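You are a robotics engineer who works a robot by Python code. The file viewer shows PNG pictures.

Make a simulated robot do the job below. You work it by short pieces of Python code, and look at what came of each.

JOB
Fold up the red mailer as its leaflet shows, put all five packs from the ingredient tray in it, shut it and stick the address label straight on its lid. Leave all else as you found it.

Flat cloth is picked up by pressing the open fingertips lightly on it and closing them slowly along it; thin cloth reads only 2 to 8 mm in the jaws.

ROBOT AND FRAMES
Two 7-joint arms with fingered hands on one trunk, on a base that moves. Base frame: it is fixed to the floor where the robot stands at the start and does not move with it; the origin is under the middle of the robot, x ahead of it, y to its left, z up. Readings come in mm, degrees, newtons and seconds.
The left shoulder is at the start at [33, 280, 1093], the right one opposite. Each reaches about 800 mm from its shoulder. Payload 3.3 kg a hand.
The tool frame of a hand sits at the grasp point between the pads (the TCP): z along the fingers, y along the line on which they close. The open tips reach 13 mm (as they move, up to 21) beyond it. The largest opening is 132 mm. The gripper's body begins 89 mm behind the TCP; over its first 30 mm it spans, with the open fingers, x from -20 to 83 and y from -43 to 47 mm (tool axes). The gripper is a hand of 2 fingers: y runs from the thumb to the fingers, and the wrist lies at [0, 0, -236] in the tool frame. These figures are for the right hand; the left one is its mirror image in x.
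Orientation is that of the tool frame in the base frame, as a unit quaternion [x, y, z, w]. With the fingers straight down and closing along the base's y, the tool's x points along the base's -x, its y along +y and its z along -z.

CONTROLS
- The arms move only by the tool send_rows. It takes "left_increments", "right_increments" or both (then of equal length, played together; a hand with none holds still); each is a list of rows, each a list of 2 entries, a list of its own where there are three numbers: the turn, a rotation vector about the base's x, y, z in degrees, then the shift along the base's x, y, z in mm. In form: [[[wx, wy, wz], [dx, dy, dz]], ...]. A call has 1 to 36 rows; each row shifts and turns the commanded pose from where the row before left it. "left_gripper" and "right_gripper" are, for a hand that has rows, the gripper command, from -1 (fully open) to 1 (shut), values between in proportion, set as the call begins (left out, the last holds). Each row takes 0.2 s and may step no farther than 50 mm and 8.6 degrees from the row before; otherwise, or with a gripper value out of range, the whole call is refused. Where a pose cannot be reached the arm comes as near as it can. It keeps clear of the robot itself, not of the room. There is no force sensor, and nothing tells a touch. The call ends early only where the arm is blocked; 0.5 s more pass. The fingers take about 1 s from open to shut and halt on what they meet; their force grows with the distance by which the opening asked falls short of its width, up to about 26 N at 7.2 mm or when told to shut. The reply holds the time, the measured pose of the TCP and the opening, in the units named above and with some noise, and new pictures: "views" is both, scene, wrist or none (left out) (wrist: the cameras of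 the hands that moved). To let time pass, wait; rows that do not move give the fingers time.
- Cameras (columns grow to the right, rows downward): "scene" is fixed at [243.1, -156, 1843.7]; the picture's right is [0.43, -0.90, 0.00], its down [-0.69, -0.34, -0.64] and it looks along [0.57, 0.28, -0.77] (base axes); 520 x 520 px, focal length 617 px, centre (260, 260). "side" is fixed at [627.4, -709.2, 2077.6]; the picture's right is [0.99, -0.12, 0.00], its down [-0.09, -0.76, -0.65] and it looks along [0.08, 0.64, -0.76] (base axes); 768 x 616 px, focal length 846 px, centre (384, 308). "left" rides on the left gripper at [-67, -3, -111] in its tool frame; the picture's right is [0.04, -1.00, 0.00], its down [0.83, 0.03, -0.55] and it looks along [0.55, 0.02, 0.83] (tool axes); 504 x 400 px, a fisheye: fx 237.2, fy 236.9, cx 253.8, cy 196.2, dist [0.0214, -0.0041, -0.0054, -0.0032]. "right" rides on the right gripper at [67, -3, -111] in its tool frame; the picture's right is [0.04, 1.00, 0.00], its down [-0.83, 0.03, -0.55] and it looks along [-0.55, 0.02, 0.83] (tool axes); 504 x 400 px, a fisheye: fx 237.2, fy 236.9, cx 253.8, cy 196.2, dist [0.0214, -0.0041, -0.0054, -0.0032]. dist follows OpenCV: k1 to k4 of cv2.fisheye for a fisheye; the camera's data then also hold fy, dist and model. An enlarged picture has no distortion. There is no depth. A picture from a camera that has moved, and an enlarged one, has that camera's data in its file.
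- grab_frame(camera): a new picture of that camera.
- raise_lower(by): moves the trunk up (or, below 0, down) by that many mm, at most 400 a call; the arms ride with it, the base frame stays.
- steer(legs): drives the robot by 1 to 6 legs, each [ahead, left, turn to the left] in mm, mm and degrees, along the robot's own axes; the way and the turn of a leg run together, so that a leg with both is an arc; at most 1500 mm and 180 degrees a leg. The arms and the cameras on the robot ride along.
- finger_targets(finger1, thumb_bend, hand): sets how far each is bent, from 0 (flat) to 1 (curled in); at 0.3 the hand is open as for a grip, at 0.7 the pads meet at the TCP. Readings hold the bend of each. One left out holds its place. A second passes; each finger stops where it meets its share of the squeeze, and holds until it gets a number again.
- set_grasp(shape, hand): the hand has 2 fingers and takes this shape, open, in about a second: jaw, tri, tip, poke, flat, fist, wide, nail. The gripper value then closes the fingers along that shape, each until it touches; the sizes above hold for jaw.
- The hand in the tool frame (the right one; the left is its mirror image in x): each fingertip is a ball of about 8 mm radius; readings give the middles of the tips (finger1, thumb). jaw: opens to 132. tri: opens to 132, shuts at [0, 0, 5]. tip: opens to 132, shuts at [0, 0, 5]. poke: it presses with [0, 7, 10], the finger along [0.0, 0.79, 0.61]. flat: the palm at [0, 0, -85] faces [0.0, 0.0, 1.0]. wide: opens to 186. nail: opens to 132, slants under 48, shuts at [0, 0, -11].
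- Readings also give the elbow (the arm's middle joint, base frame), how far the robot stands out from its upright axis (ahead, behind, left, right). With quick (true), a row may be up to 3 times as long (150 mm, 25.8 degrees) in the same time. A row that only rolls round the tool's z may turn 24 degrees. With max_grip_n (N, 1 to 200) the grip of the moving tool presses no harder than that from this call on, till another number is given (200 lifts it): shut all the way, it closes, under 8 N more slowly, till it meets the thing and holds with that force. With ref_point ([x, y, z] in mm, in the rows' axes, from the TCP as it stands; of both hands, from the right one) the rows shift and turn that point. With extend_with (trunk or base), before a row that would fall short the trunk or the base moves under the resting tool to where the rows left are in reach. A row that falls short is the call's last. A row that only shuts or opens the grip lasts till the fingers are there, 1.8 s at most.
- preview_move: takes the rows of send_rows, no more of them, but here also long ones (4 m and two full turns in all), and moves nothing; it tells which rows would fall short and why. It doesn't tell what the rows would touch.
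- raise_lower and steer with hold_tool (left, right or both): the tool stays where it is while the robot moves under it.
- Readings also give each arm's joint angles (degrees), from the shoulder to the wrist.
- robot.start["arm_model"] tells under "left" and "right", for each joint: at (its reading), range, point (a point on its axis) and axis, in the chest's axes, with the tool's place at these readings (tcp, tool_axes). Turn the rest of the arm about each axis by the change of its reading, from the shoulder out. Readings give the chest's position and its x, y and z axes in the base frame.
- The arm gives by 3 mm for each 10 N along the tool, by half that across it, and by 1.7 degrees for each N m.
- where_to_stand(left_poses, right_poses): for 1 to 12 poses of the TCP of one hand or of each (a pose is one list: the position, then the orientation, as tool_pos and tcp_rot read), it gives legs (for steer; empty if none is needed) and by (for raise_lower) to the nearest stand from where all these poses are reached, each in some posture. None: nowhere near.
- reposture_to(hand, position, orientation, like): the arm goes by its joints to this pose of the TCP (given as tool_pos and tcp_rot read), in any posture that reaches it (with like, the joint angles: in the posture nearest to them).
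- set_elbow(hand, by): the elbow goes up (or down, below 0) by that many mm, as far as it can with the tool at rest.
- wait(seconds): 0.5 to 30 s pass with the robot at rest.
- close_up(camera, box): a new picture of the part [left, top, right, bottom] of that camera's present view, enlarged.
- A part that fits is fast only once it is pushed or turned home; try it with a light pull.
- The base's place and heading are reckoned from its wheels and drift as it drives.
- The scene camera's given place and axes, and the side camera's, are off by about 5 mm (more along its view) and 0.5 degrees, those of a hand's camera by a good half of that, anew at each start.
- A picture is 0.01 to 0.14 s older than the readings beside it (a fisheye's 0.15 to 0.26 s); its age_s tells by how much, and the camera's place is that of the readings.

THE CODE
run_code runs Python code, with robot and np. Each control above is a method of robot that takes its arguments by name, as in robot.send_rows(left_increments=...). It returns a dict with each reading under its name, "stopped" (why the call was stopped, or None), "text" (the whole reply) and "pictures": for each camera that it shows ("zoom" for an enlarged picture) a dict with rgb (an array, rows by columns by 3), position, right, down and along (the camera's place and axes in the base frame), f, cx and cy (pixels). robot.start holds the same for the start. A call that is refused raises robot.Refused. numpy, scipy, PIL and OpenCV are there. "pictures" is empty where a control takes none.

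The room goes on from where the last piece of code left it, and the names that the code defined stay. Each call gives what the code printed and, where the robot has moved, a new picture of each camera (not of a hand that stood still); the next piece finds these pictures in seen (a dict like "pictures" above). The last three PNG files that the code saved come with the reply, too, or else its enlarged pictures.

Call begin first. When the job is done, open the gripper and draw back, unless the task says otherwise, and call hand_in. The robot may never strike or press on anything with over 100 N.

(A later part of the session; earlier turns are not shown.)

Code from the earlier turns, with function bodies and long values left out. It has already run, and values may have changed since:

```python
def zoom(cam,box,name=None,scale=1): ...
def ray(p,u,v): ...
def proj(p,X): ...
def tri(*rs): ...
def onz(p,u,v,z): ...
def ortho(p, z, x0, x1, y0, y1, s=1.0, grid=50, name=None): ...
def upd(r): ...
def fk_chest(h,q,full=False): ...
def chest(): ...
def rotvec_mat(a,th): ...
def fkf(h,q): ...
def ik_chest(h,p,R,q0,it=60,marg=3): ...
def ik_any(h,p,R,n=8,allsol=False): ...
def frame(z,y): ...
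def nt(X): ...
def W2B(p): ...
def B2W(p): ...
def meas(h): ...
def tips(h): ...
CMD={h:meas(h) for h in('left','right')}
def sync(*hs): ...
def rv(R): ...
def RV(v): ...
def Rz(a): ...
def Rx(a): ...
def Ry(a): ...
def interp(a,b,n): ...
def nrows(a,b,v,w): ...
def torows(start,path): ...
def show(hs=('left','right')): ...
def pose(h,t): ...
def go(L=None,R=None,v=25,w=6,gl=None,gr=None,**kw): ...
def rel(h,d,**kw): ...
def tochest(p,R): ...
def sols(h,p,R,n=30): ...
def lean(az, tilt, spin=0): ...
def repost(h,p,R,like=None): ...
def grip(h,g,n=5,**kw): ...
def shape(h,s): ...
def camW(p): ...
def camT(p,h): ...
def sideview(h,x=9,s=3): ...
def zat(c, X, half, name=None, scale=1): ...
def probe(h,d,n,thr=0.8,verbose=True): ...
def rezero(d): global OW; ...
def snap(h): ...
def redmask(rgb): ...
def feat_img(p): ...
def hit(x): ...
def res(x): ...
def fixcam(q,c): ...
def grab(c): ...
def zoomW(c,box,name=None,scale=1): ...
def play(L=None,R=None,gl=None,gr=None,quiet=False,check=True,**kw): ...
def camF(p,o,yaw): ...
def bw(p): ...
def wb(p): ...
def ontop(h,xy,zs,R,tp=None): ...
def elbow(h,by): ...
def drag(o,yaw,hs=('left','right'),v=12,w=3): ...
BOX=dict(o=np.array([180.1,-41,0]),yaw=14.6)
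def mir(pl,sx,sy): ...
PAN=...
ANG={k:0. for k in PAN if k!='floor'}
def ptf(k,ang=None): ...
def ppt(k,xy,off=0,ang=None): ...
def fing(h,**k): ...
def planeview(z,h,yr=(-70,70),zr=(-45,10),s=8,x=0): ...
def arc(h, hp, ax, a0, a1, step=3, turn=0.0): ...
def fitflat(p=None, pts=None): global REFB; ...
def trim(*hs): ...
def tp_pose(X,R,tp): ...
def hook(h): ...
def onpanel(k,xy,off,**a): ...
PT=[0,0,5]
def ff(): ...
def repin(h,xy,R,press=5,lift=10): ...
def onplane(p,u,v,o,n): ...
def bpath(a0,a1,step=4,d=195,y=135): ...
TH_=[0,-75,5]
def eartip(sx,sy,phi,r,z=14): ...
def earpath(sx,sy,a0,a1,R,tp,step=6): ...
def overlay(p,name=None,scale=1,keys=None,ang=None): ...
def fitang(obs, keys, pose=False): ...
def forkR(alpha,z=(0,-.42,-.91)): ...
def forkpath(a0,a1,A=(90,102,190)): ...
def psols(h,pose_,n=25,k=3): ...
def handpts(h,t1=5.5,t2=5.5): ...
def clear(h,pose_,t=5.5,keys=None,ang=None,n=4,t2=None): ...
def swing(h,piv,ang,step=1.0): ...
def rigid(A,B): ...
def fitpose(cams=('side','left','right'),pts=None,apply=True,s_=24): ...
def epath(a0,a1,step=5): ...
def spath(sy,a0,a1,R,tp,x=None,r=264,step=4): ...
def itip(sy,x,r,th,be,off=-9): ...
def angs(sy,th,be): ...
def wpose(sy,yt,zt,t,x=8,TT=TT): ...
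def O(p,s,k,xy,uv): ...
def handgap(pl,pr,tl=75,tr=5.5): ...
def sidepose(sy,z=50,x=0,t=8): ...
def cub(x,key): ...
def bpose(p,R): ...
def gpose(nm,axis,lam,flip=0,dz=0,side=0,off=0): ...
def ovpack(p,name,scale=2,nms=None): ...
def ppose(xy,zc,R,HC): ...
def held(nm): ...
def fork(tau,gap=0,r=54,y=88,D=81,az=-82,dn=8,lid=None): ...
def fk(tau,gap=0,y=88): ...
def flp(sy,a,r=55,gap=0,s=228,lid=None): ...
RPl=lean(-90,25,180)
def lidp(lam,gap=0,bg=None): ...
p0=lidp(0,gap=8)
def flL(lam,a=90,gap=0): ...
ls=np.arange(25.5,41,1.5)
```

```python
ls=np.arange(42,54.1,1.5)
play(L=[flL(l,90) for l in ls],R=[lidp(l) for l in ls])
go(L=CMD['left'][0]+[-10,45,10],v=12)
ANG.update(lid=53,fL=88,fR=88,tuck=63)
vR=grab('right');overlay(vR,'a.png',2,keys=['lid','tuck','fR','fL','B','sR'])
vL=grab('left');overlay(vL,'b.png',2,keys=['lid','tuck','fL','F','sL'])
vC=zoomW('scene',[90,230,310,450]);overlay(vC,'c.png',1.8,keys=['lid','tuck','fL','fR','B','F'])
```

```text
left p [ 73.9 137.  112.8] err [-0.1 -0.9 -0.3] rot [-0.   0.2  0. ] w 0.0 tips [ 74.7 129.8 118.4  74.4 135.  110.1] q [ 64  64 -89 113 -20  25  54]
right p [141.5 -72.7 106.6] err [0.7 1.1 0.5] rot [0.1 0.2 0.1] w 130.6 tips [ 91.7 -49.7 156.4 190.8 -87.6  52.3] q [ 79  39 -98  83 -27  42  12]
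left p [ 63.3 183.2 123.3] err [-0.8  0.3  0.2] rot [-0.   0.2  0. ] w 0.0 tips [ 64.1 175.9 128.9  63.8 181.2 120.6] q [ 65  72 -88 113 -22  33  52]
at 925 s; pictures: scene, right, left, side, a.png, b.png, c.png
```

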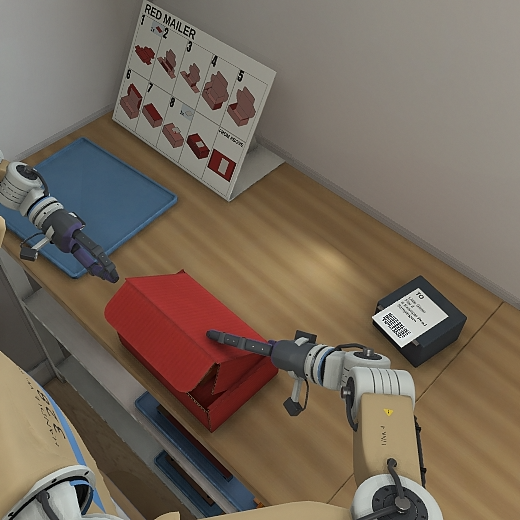

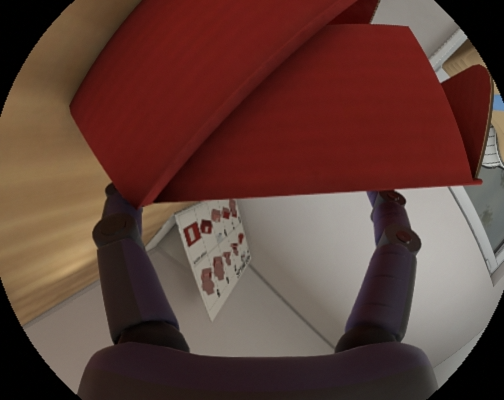

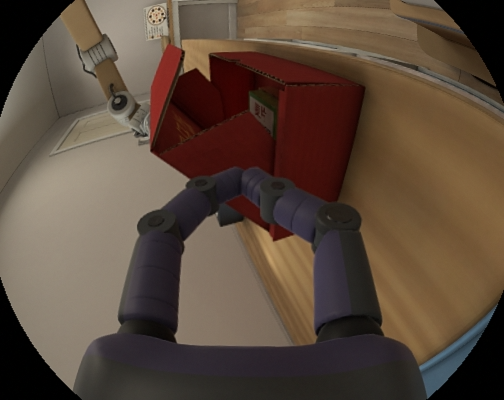

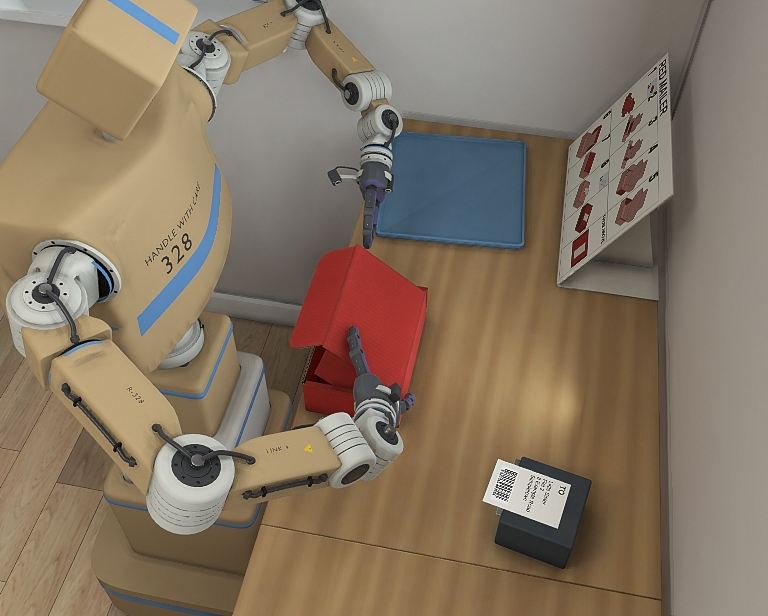

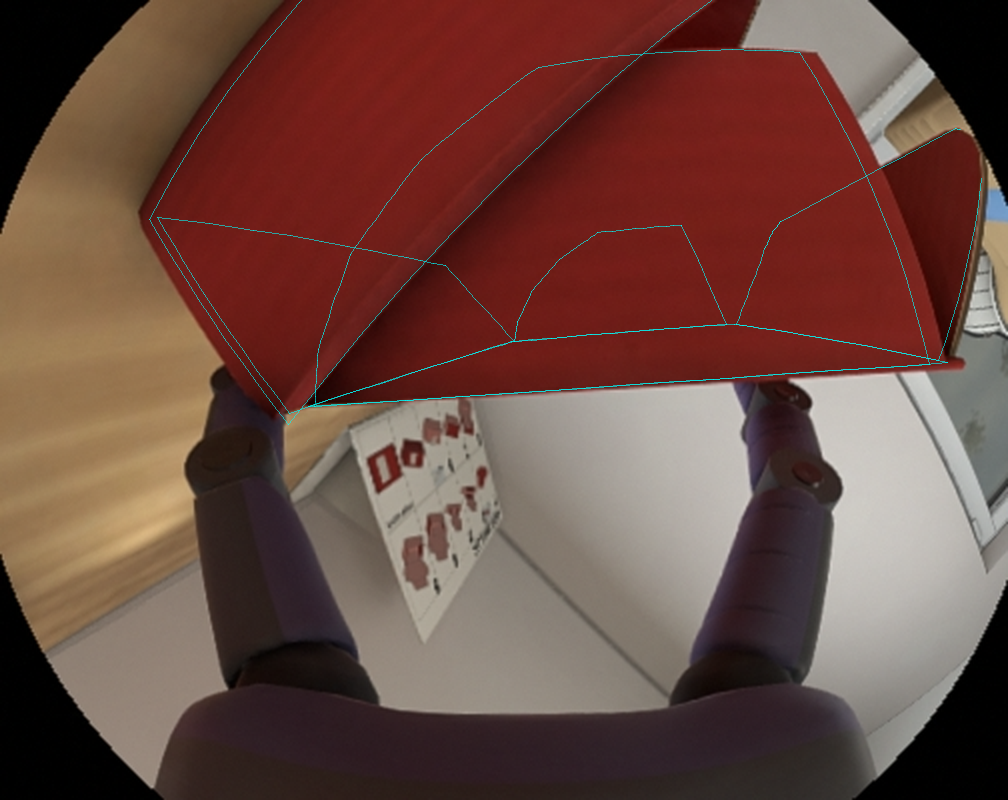

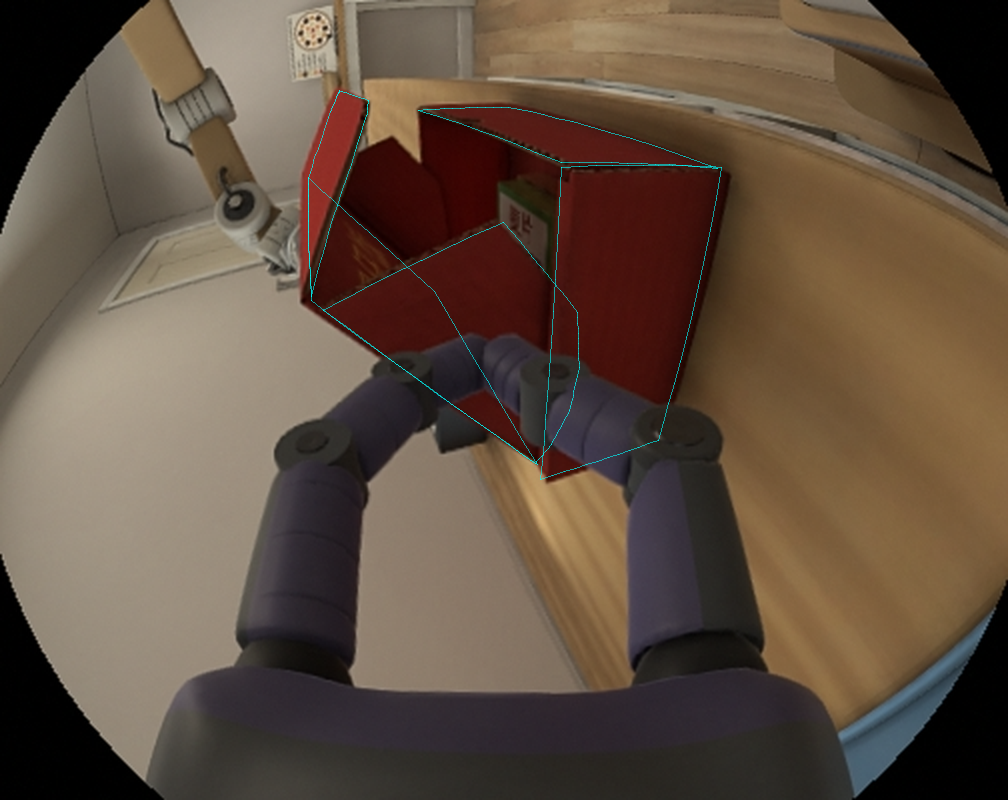

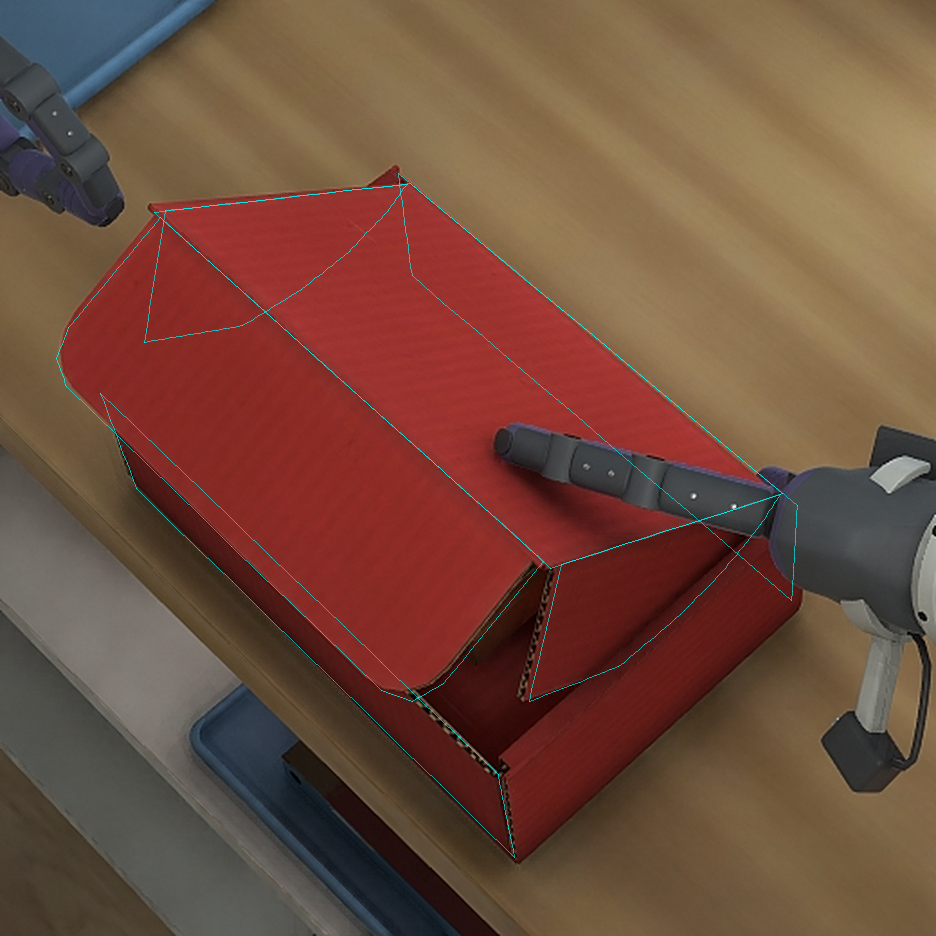

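```python
for k in('tuck',):
    par,hp,ax,poly=PAN['tuck']; PAN['tuck']=(par,(312,0),ax,[(a+2,b) for a,b in poly])
PAN['lid']=(*PAN['lid'][:3],[(156,-114),(312,-114),(312,114),(156,114)])
def tkp(lam,tau,r=47,gap=0,y=15,inc=22):
    a=dict(ANG,lid=lam,tuck=tau); X=ppt('tuck',(312+r,y),-9.1-gap,a); Rk,_=ptf('tuck',a)
    n=-Rk[:,2]; up=-Rk[:,0]; z=-Rk[:,1]*np.cos(np.radians(inc))-n*np.sin(np.radians(inc))
    yv=up*np.cos(np.radians(8))+n*np.sin(np.radians(8))
    return tp_pose(X,frame(z,yv),[0,-74.5,5])
for lam,tau in((53,61),(53,80),(53,103),(60,103),(68,103)):
    p=tkp(lam,tau); a=dict(ANG,lid=lam,tuck=tau)
    print(lam,tau,wb(p[0]+p[1]@TH_),'tip',wb(ppt('tuck',(384,0),0,a)),clear('left',p,75,ang=a),handgap(p,lidp(lam),75,75),'wrist',p[0]+p[1]@[0,0,-236])
p0=tkp(53,61,gap=10)
pre=(p0[0]+[-10,150,15],p0[1])
pth=interp(CMD['left'],pre,10)+interp(pre,p0,5)+[tkp(53,t) for t in range(61,104,6)]+[tkp(l,103) for l in range(56,69,4)]
print(robot.preview_move(left_increments=torows(CMD['left'],pth))['text'])
```

```text
53 61 [-90.3  15.  161.4] tip [-109.1    0.   143.4] [(0.0, 'tuck', 'thtip'), (33.6, 'lid', 'th2'), (42.9, 'fL', 'palm'), (74.7, 'F', 'thtip')] (96, 'thtip', 'f1tip') wrist [ 38.9 245.8 282.1]
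53 80 [-84.2  15.  146.6] tip [-96.2   0.  123.4] [(0.0, 'tuck', 'thtip'), (33.6, 'lid', 'th2'), (43.8, 'fL', 'palm'), (59.6, 'F', 'thtip')] (92, 'thtip', 'f1tip') wrist [  4.  245.8 270.1]
53 103 [-71.   15.  132.6] tip [-73.    0.  106.5] [(0.0, 'tuck', 'thtip'), (33.6, 'lid', 'th2'), (44.0, 'fL', 'palm'), (46.3, 'F', 'th0')] (86, 'thtip', 'f1tip') wrist [-30.  245.8 241.4]
60 103 [-76.7  15.  113.7] tip [-75.4   0.   87.6] [(0.0, 'tuck', 'thtip'), (26.6, 'F', 'th0'), (33.6, 'lid', 'th2'), (44.0, 'fL', 'palm')] (86, 'thtip', 'f1tip') wrist [-48.5 245.8 214.5]
68 103 [-80.2  15.   91.4] tip [-75.3   0.   65.8] [(0.0, 'tuck', 'thtip'), (3.9, 'F', 'th0'), (33.6, 'lid', 'th2'), (44.0, 'fL', 'palm')] (87, 'thtip', 'f1tip') wrist [-65.3 245.8 181.2]
every row is in reach
left fingertips at the last pose, as now bent (base frame): [[644.0, 232.0, 1035.0], [644.0, 235.0, 1025.0]]
at 925 s; pictures: scene, side
```

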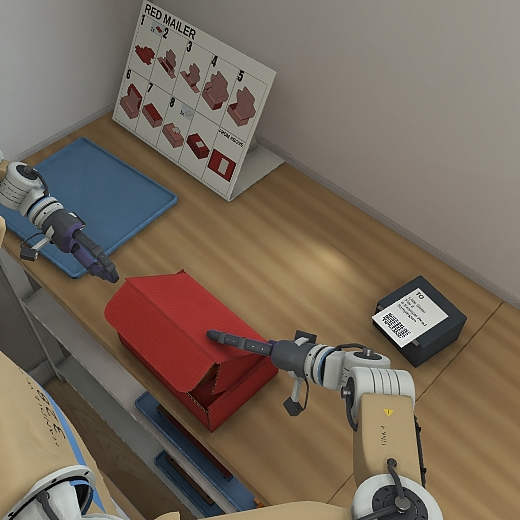

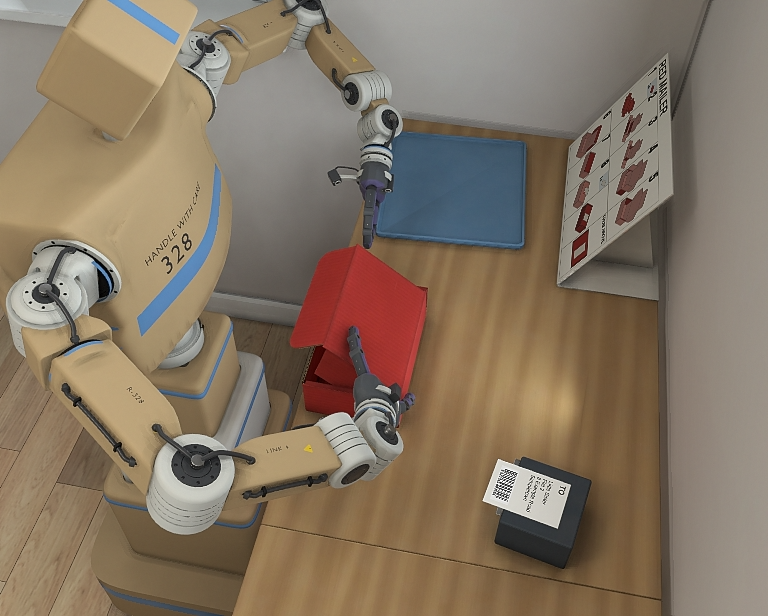

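```python
go(L=CMD['left'][0]+[-5,20,50],quiet=True)
go(L=pre,gl=-1,v=20,quiet=True)
go(L=p0,v=20); print(wb(tips('left')))
play(L=[tkp(53,61,gap=4)]+[tkp(53,t) for t in np.arange(61,102,3)]); print(wb(tips('left')))
ANG.update(tuck=100)
vL=grab('left');overlay(vL,'a.png',2,keys=['lid','tuck','fL','F','sL'])
vS=zoomW('side',[280,230,450,440]);overlay(vS,'b.png',1.4,keys=['lid','tuck','fR','sR','F'])
vC=zoomW('scene',[90,230,310,450]);overlay(vC,'c.png',1.8,keys=['lid','tuck','fL','fR','B','F'])
```

```text
left p [ 69.6  27.8 208.8] err [-0.5  0.8 -1.4] rot [ 0.   0.1 -0.1] w 132.1 tips [134.   18.9 244.    5.9  26.5 169.5] q [ 72  52 -82 127 -23   2 132]
[[ 33.5   7.9 244. ]
 [-94.6  15.5 169.5]]
left p [ 51.7  27.1 204.7] err [-0.5  0.  -0.4] rot [0.4 0.6 0. ] w 131.7 tips [ 80.   17.8 272.3  26.3  26.6 134.6] q [ 56  55 -85 136  -2 -13  80]
[[-20.5   6.8 272.3]
 [-74.2  15.6 134.6]]
at 934 s; pictures: scene, left, side, a.png, b.png, c.png
```

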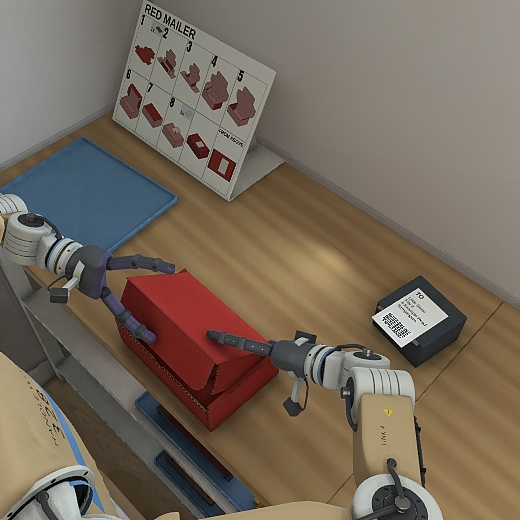

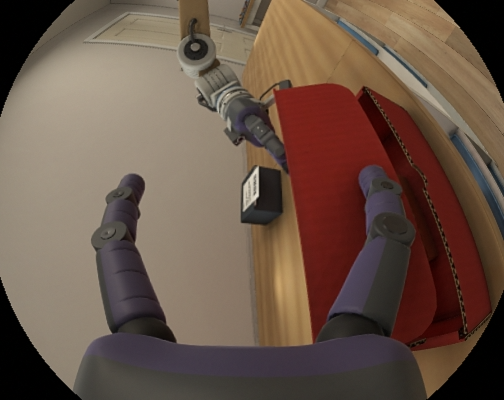

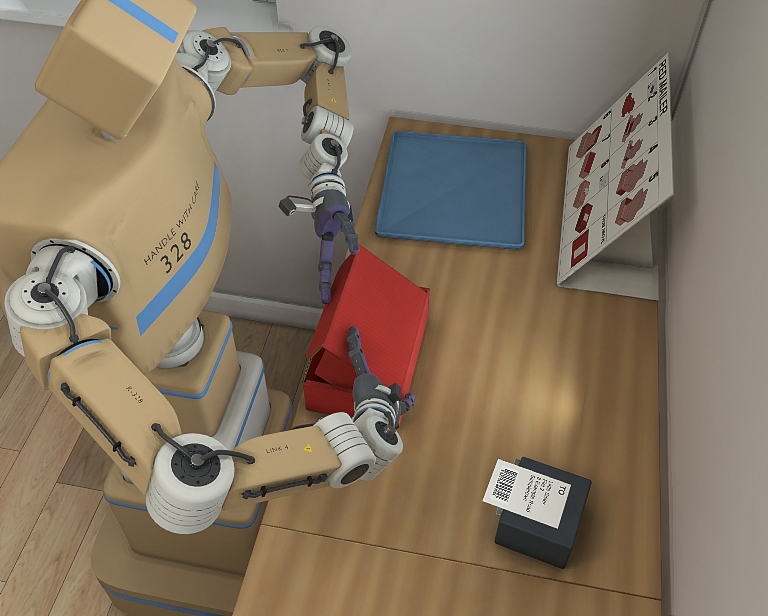

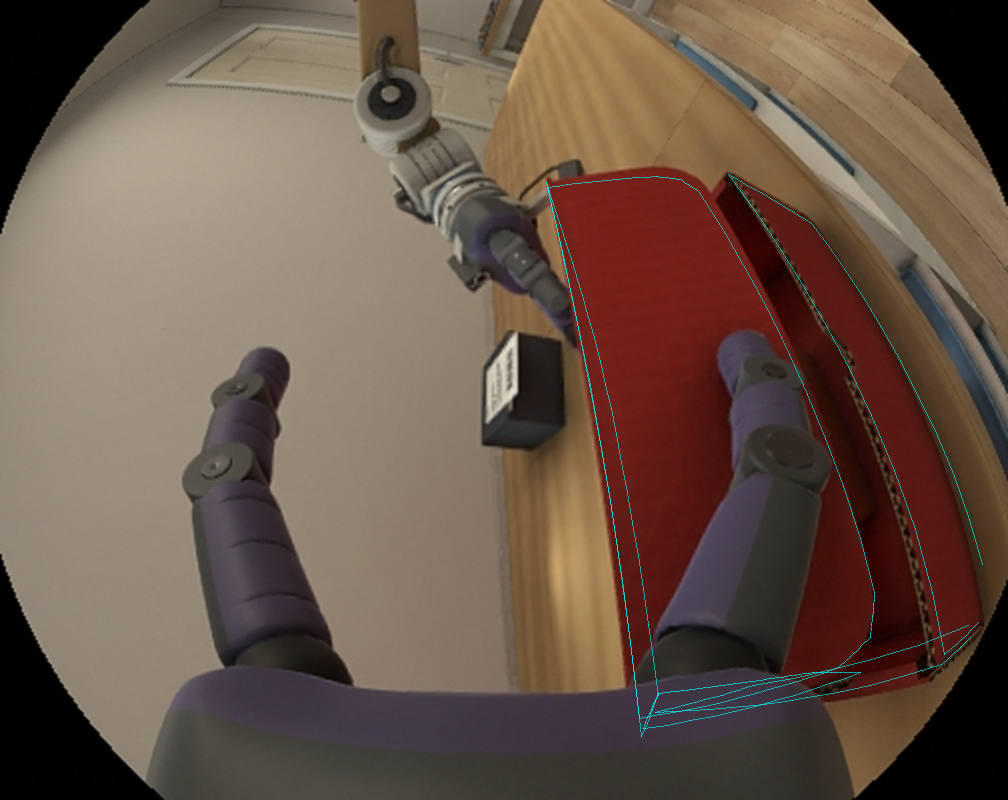

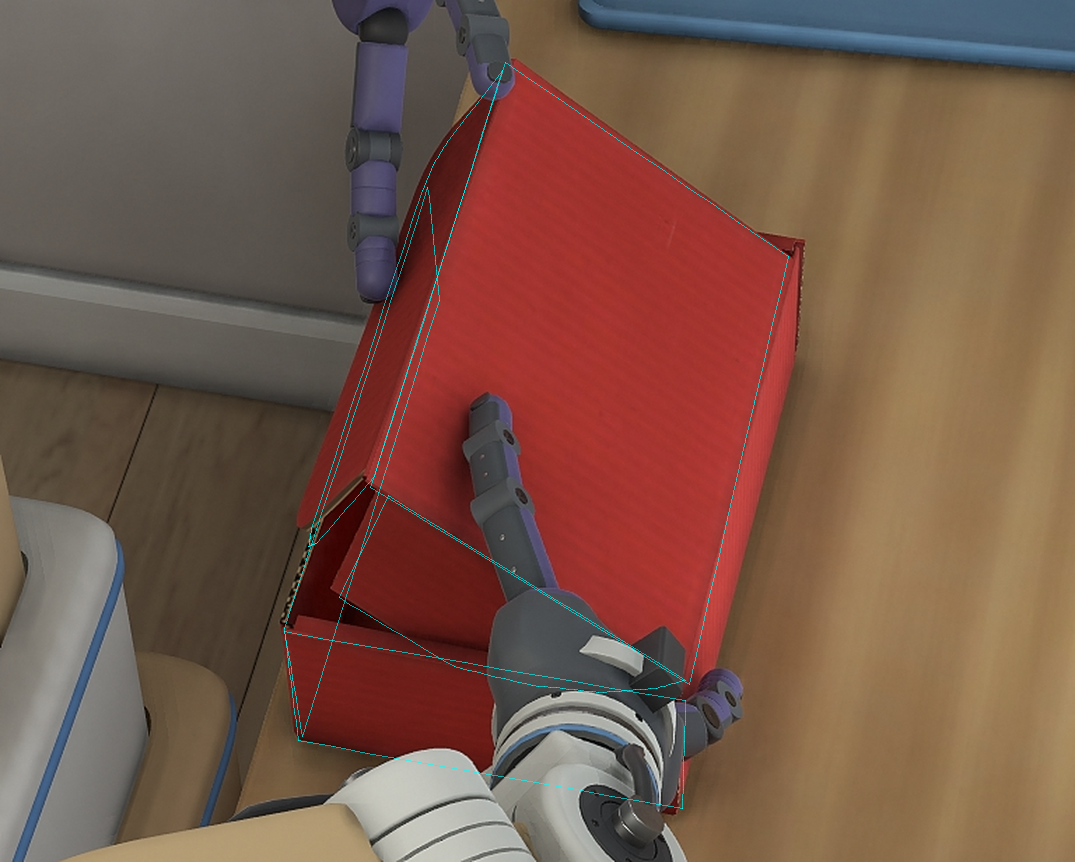

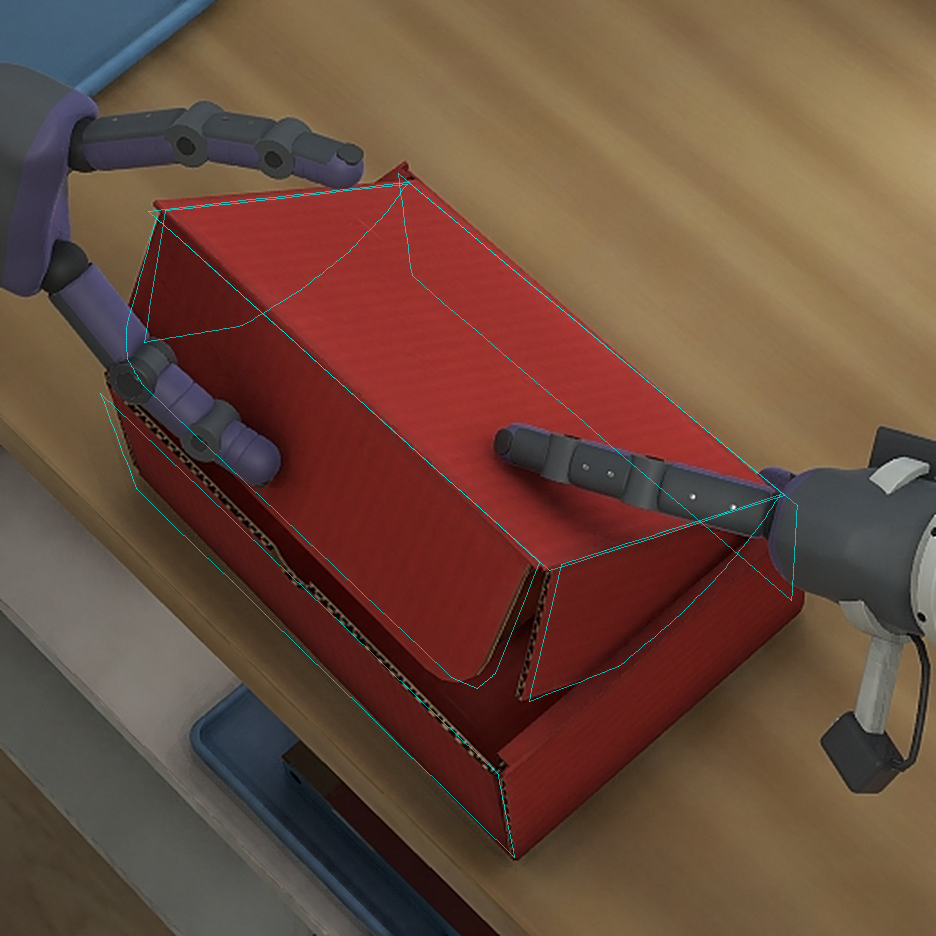

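```python
fitang([O(vC,1.8,'sL',(81,204),(404,163)),O(vC,1.8,'floor',(-81,-125),(519,861)),O(vC,1.8,'F',(-157,-121),(505,774)),O(vC,1.8,'lid',(312,114),(157,203)),O(vC,1.8,'lid',(312,-114),(549,568)),O(vC,1.8,'tuck',(384,-92),(440,678)),O(vS,1.4,'sL',(81,204),(805,240)),O(vS,1.4,'lid',(312,114),(514,59)),O(vS,1.4,'lid',(312,-114),(371,484)),O(vS,1.4,'floor',(-81,-125),(303,742)),O(vS,1.4,'tuck',(384,-92),(299,522))],['lid','tuck'],pose=True)
print(wb(ppt('tuck',(384,0))),wb(ppt('F',(-157,0))),wb(ppt('B',(156,0))))
play(L=[tkp(53,t) for t in (101,102.5,104,105.5)]); print(wb(tips('left')))
ls=np.arange(54,60.1,1.0)
play(L=[tkp(l,105.5) for l in ls],R=[lidp(l+1) for l in ls])
ANG.update(tuck=102,lid=60)
vL=grab('left');overlay(vL,'a.png',2,keys=['lid','tuck','fL','F','sL'])
vS=zoomW('side',[285,320,385,420]);overlay(vS,'b.png',1.2,keys=['lid','tuck','fR','sR','F'])
vC=zoomW('scene',[140,340,250,450]);overlay(vC,'c.png',1.8,keys=['lid','tuck','fL','fR','B','F'])
```

```text
{'lid': np.float64(52.9), 'tuck': np.float64(94.6)} [103.2  10.6   0. ] -0.8 res [1.2 0.8 2.4 0.6 0.9 0.6 1.3 1.8 1.6 1.1 1.2]
[-82.2   0.  111.8] [-82.    0.   78.1] [80.7  0.  77.1]
left p [ 52.2  25.8 203.8] err [ 0.3 -1.6 -0.6] rot [ 0.1  0.3 -0.1] w 130.7 tips [ 73.4  16.5 274.   33.9  26.9 130.8] q [ 54  55 -85 135   0 -11  72]
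[[-29.8   5.5 274. ]
 [-69.5  15.4 130.8]]
left p [ 34.5  25.9 186.2] err [-3.  -1.6 -1.2] rot [-0.1  0.5  0.3] w 132.0 tips [ 47.3  17.1 258.4  25.9  24.9 111.8] q [ 46  55 -86 135   7  -9  56]
right p [139.9 -76.8  97.5] err [ 1.2 -1.8 -0.4] rot [ 0.   0.4 -0.1] w 131.2 tips [ 86.8 -52.7 143.  193.  -92.   46.5] q [  80   39 -100   84  -28   39    9]
at 938 s; pictures: scene, right, left, side, a.png, b.png, c.png
```

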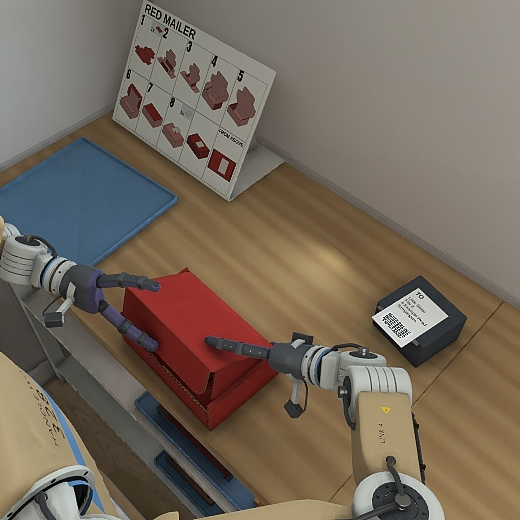

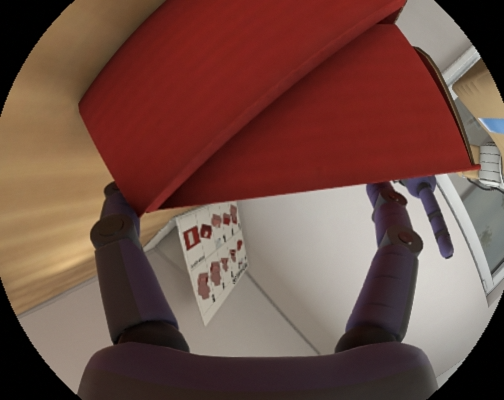

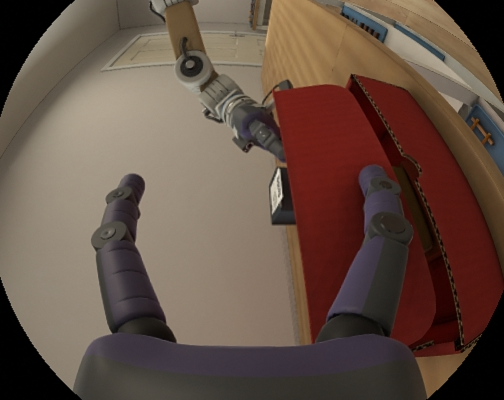

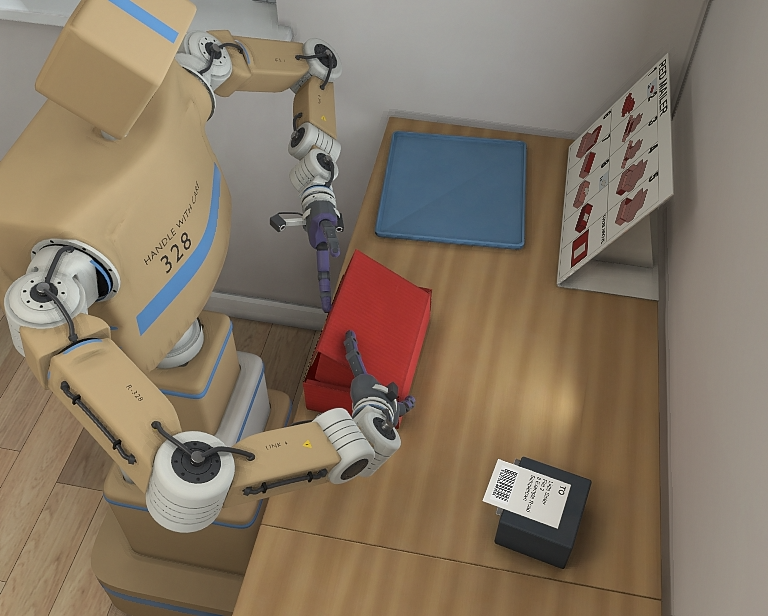

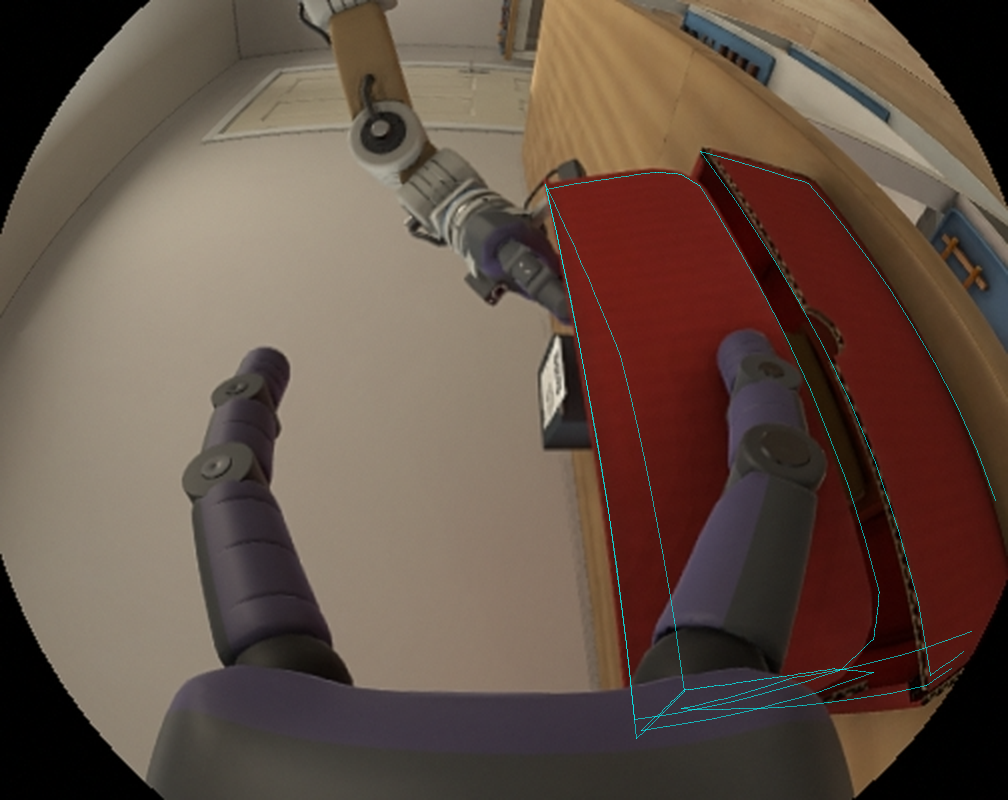

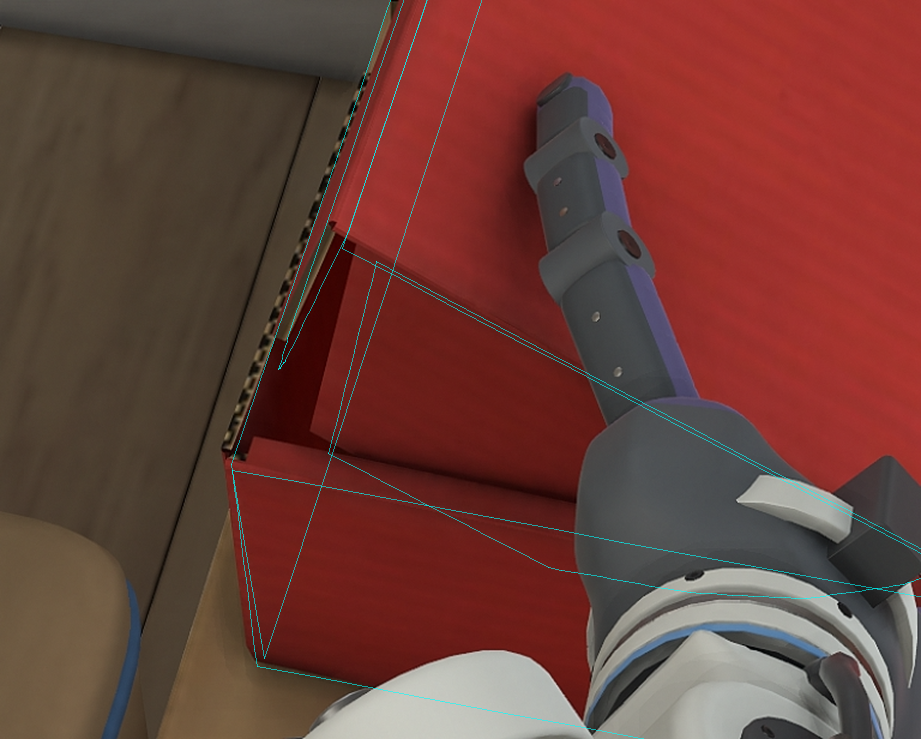

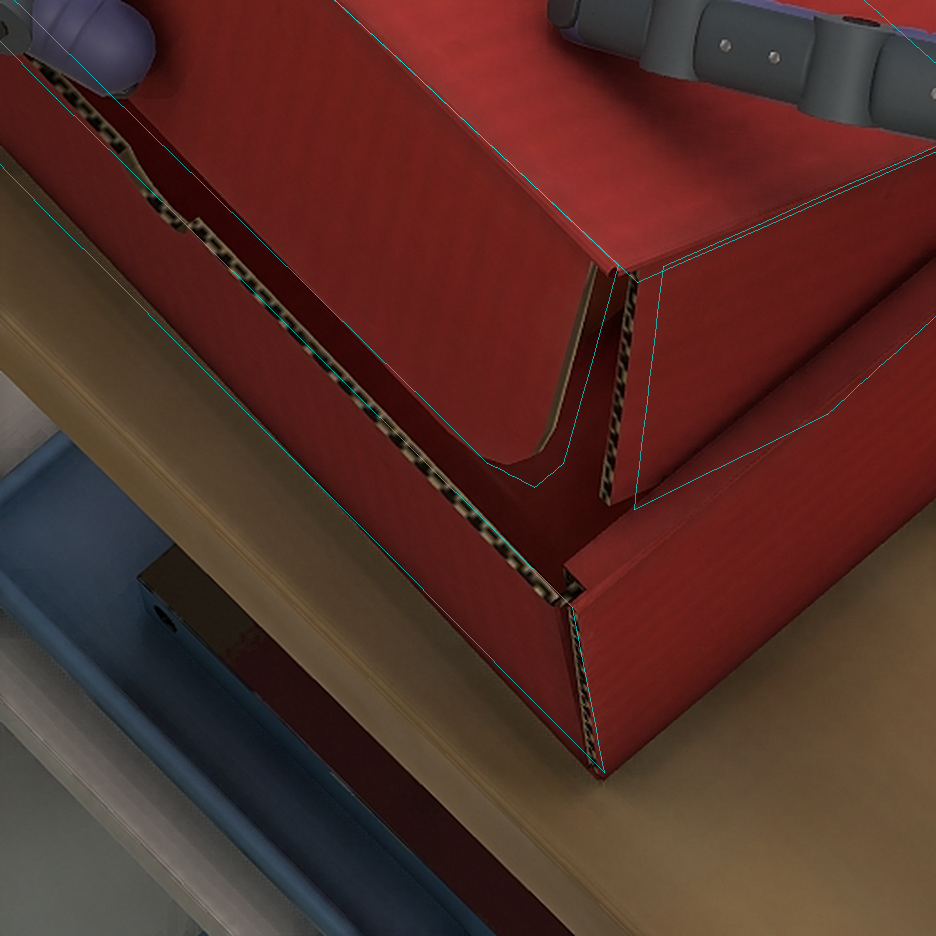

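```python
ls=np.arange(61,67.1,1.0)
play(L=[tkp(l,105,r=np.interp(l,[60,67],[47,45])) for l in ls],R=[lidp(l+1.3) for l in ls]); print(wb(tips('left')))
ANG.update(tuck=102,lid=67)
vL=grab('left');overlay(vL,'a.png',2,keys=['lid','tuck','fL','F','sL'])
vC=zoomW('scene',[100,270,270,450],'c.png',1.8)
```

```text
left p [ 24.5  26.6 171.2] err [-1.1 -1.2  0.4] rot [0.1 0.6 0.2] w 131.8 tips [ 29.2  17.5 244.4  23.3  26.5  95.7] q [ 41  54 -88 133  12  -6  44]
right p [136.2 -75.3  88. ] err [ 0.5  0.9 -0.8] rot [ 0.3  0.5 -0.1] w 131.3 tips [ 78.8 -50.  130.6 191.8 -91.6  42. ] q [  82   38 -102   85  -30   36    7]
[[-74.1   5.9 244.4]
 [-80.1  14.8  95.7]]
at 940 s; pictures: scene, right, left, side, a.png, c.png
```

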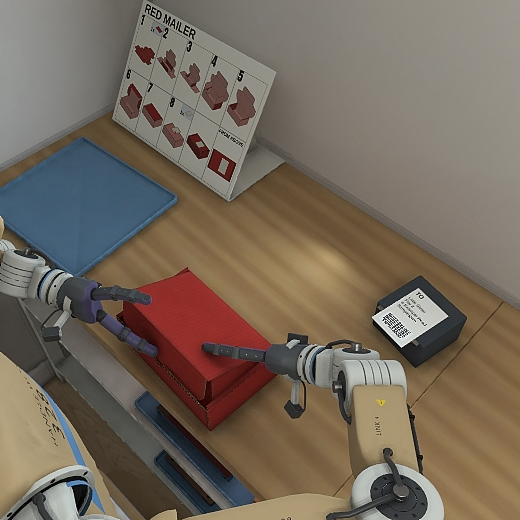

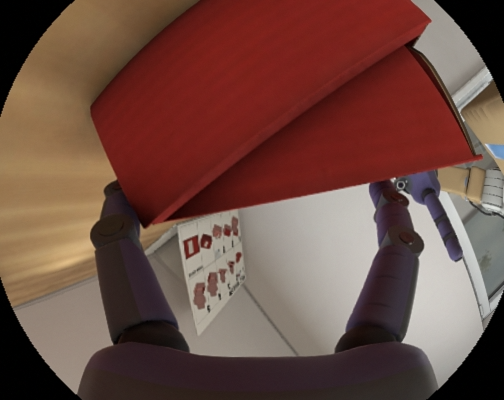

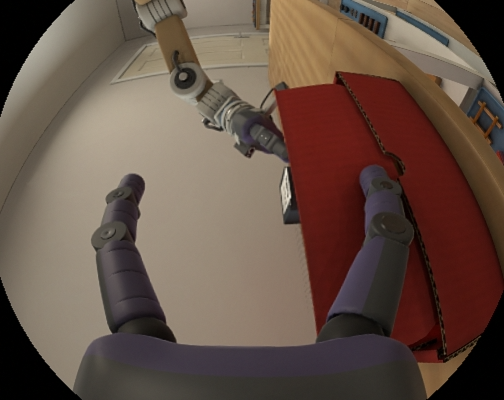

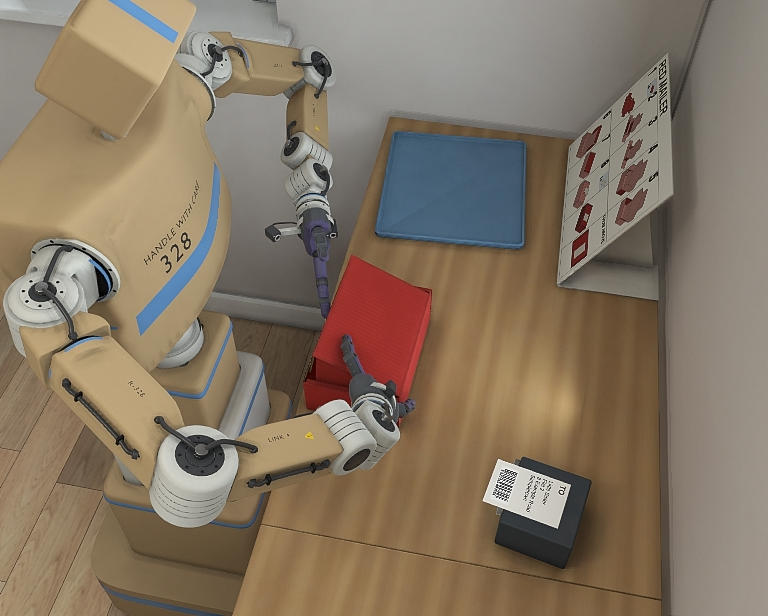

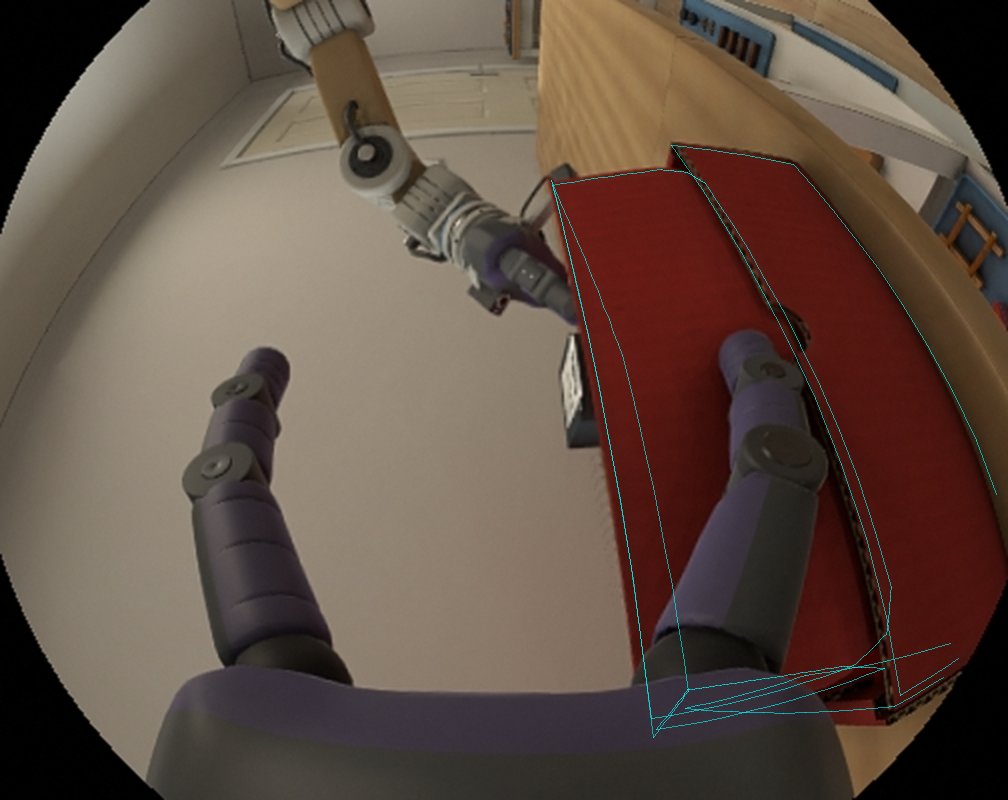

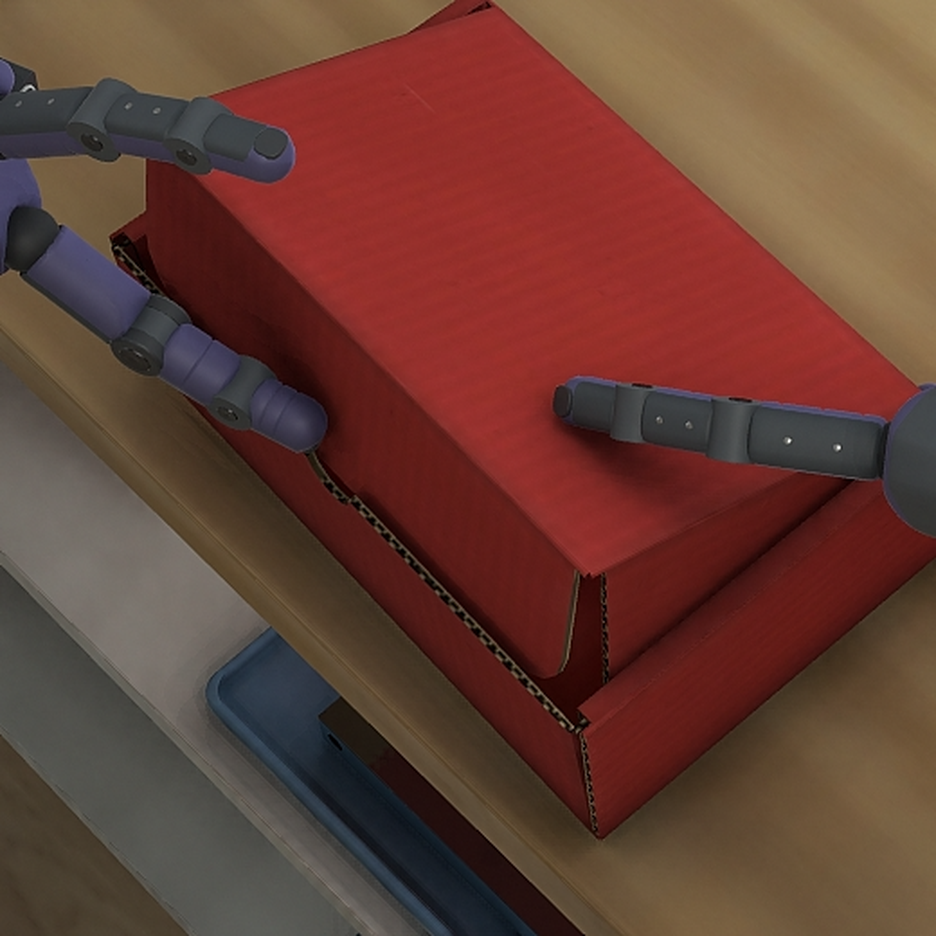

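```python
ls=np.arange(68,70.1,1.0)
play(L=[tkp(l,103,r=np.interp(l,[67,70],[45,39])) for l in ls],R=[lidp(l+1.3) for l in ls],quiet=True)
Rl=CMD['left'][1]
play(L=[tp_pose(bw([x_,15,z_]),Rl,[0,-74.5,5]) for x_,z_ in((-82.5,91),(-86,87),(-89,82),(-90.5,76),(-90.5,70),(-90.5,66))]); print(wb(tips('left')))
ls=np.arange(72.5,83,1.5)
play(R=[lidp(l,bg=0.5) for l in ls]); print(wb(tips('right')))
ANG.update(tuck=93,lid=81)
vL=grab('left');overlay(vL,'a.png',2,keys=['lid','tuck','fL','F','sL'])
vC=zoomW('scene',[100,260,290,450],'c.png',1.8)
```

```text
left p [ 12.3  27.4 138.9] err [ 0.4 -0.5 -1.8] rot [-0.1  0.3  0. ] w 131.6 tips [ 15.3  18.7 212.2  13.1  26.5  64.2] q [ 37  53 -92 130  16  -1  37]
[[-88.    6.8 212.2]
 [-90.3  14.7  64.2]]
right p [136.7 -80.8  68.1] err [0.8 1.  2.1] rot [ 0.4  0.1 -0.1] w 130.4 tips [  79.9  -49.5  104.9  192.5 -104.2   25.2] q [  84   36 -104   87  -34   30    8]
[[ -22.4  -60.4  104.9]
 [  91.  -113.5   25.2]]
at 944 s; pictures: scene, right, left, side, a.png, c.png
```

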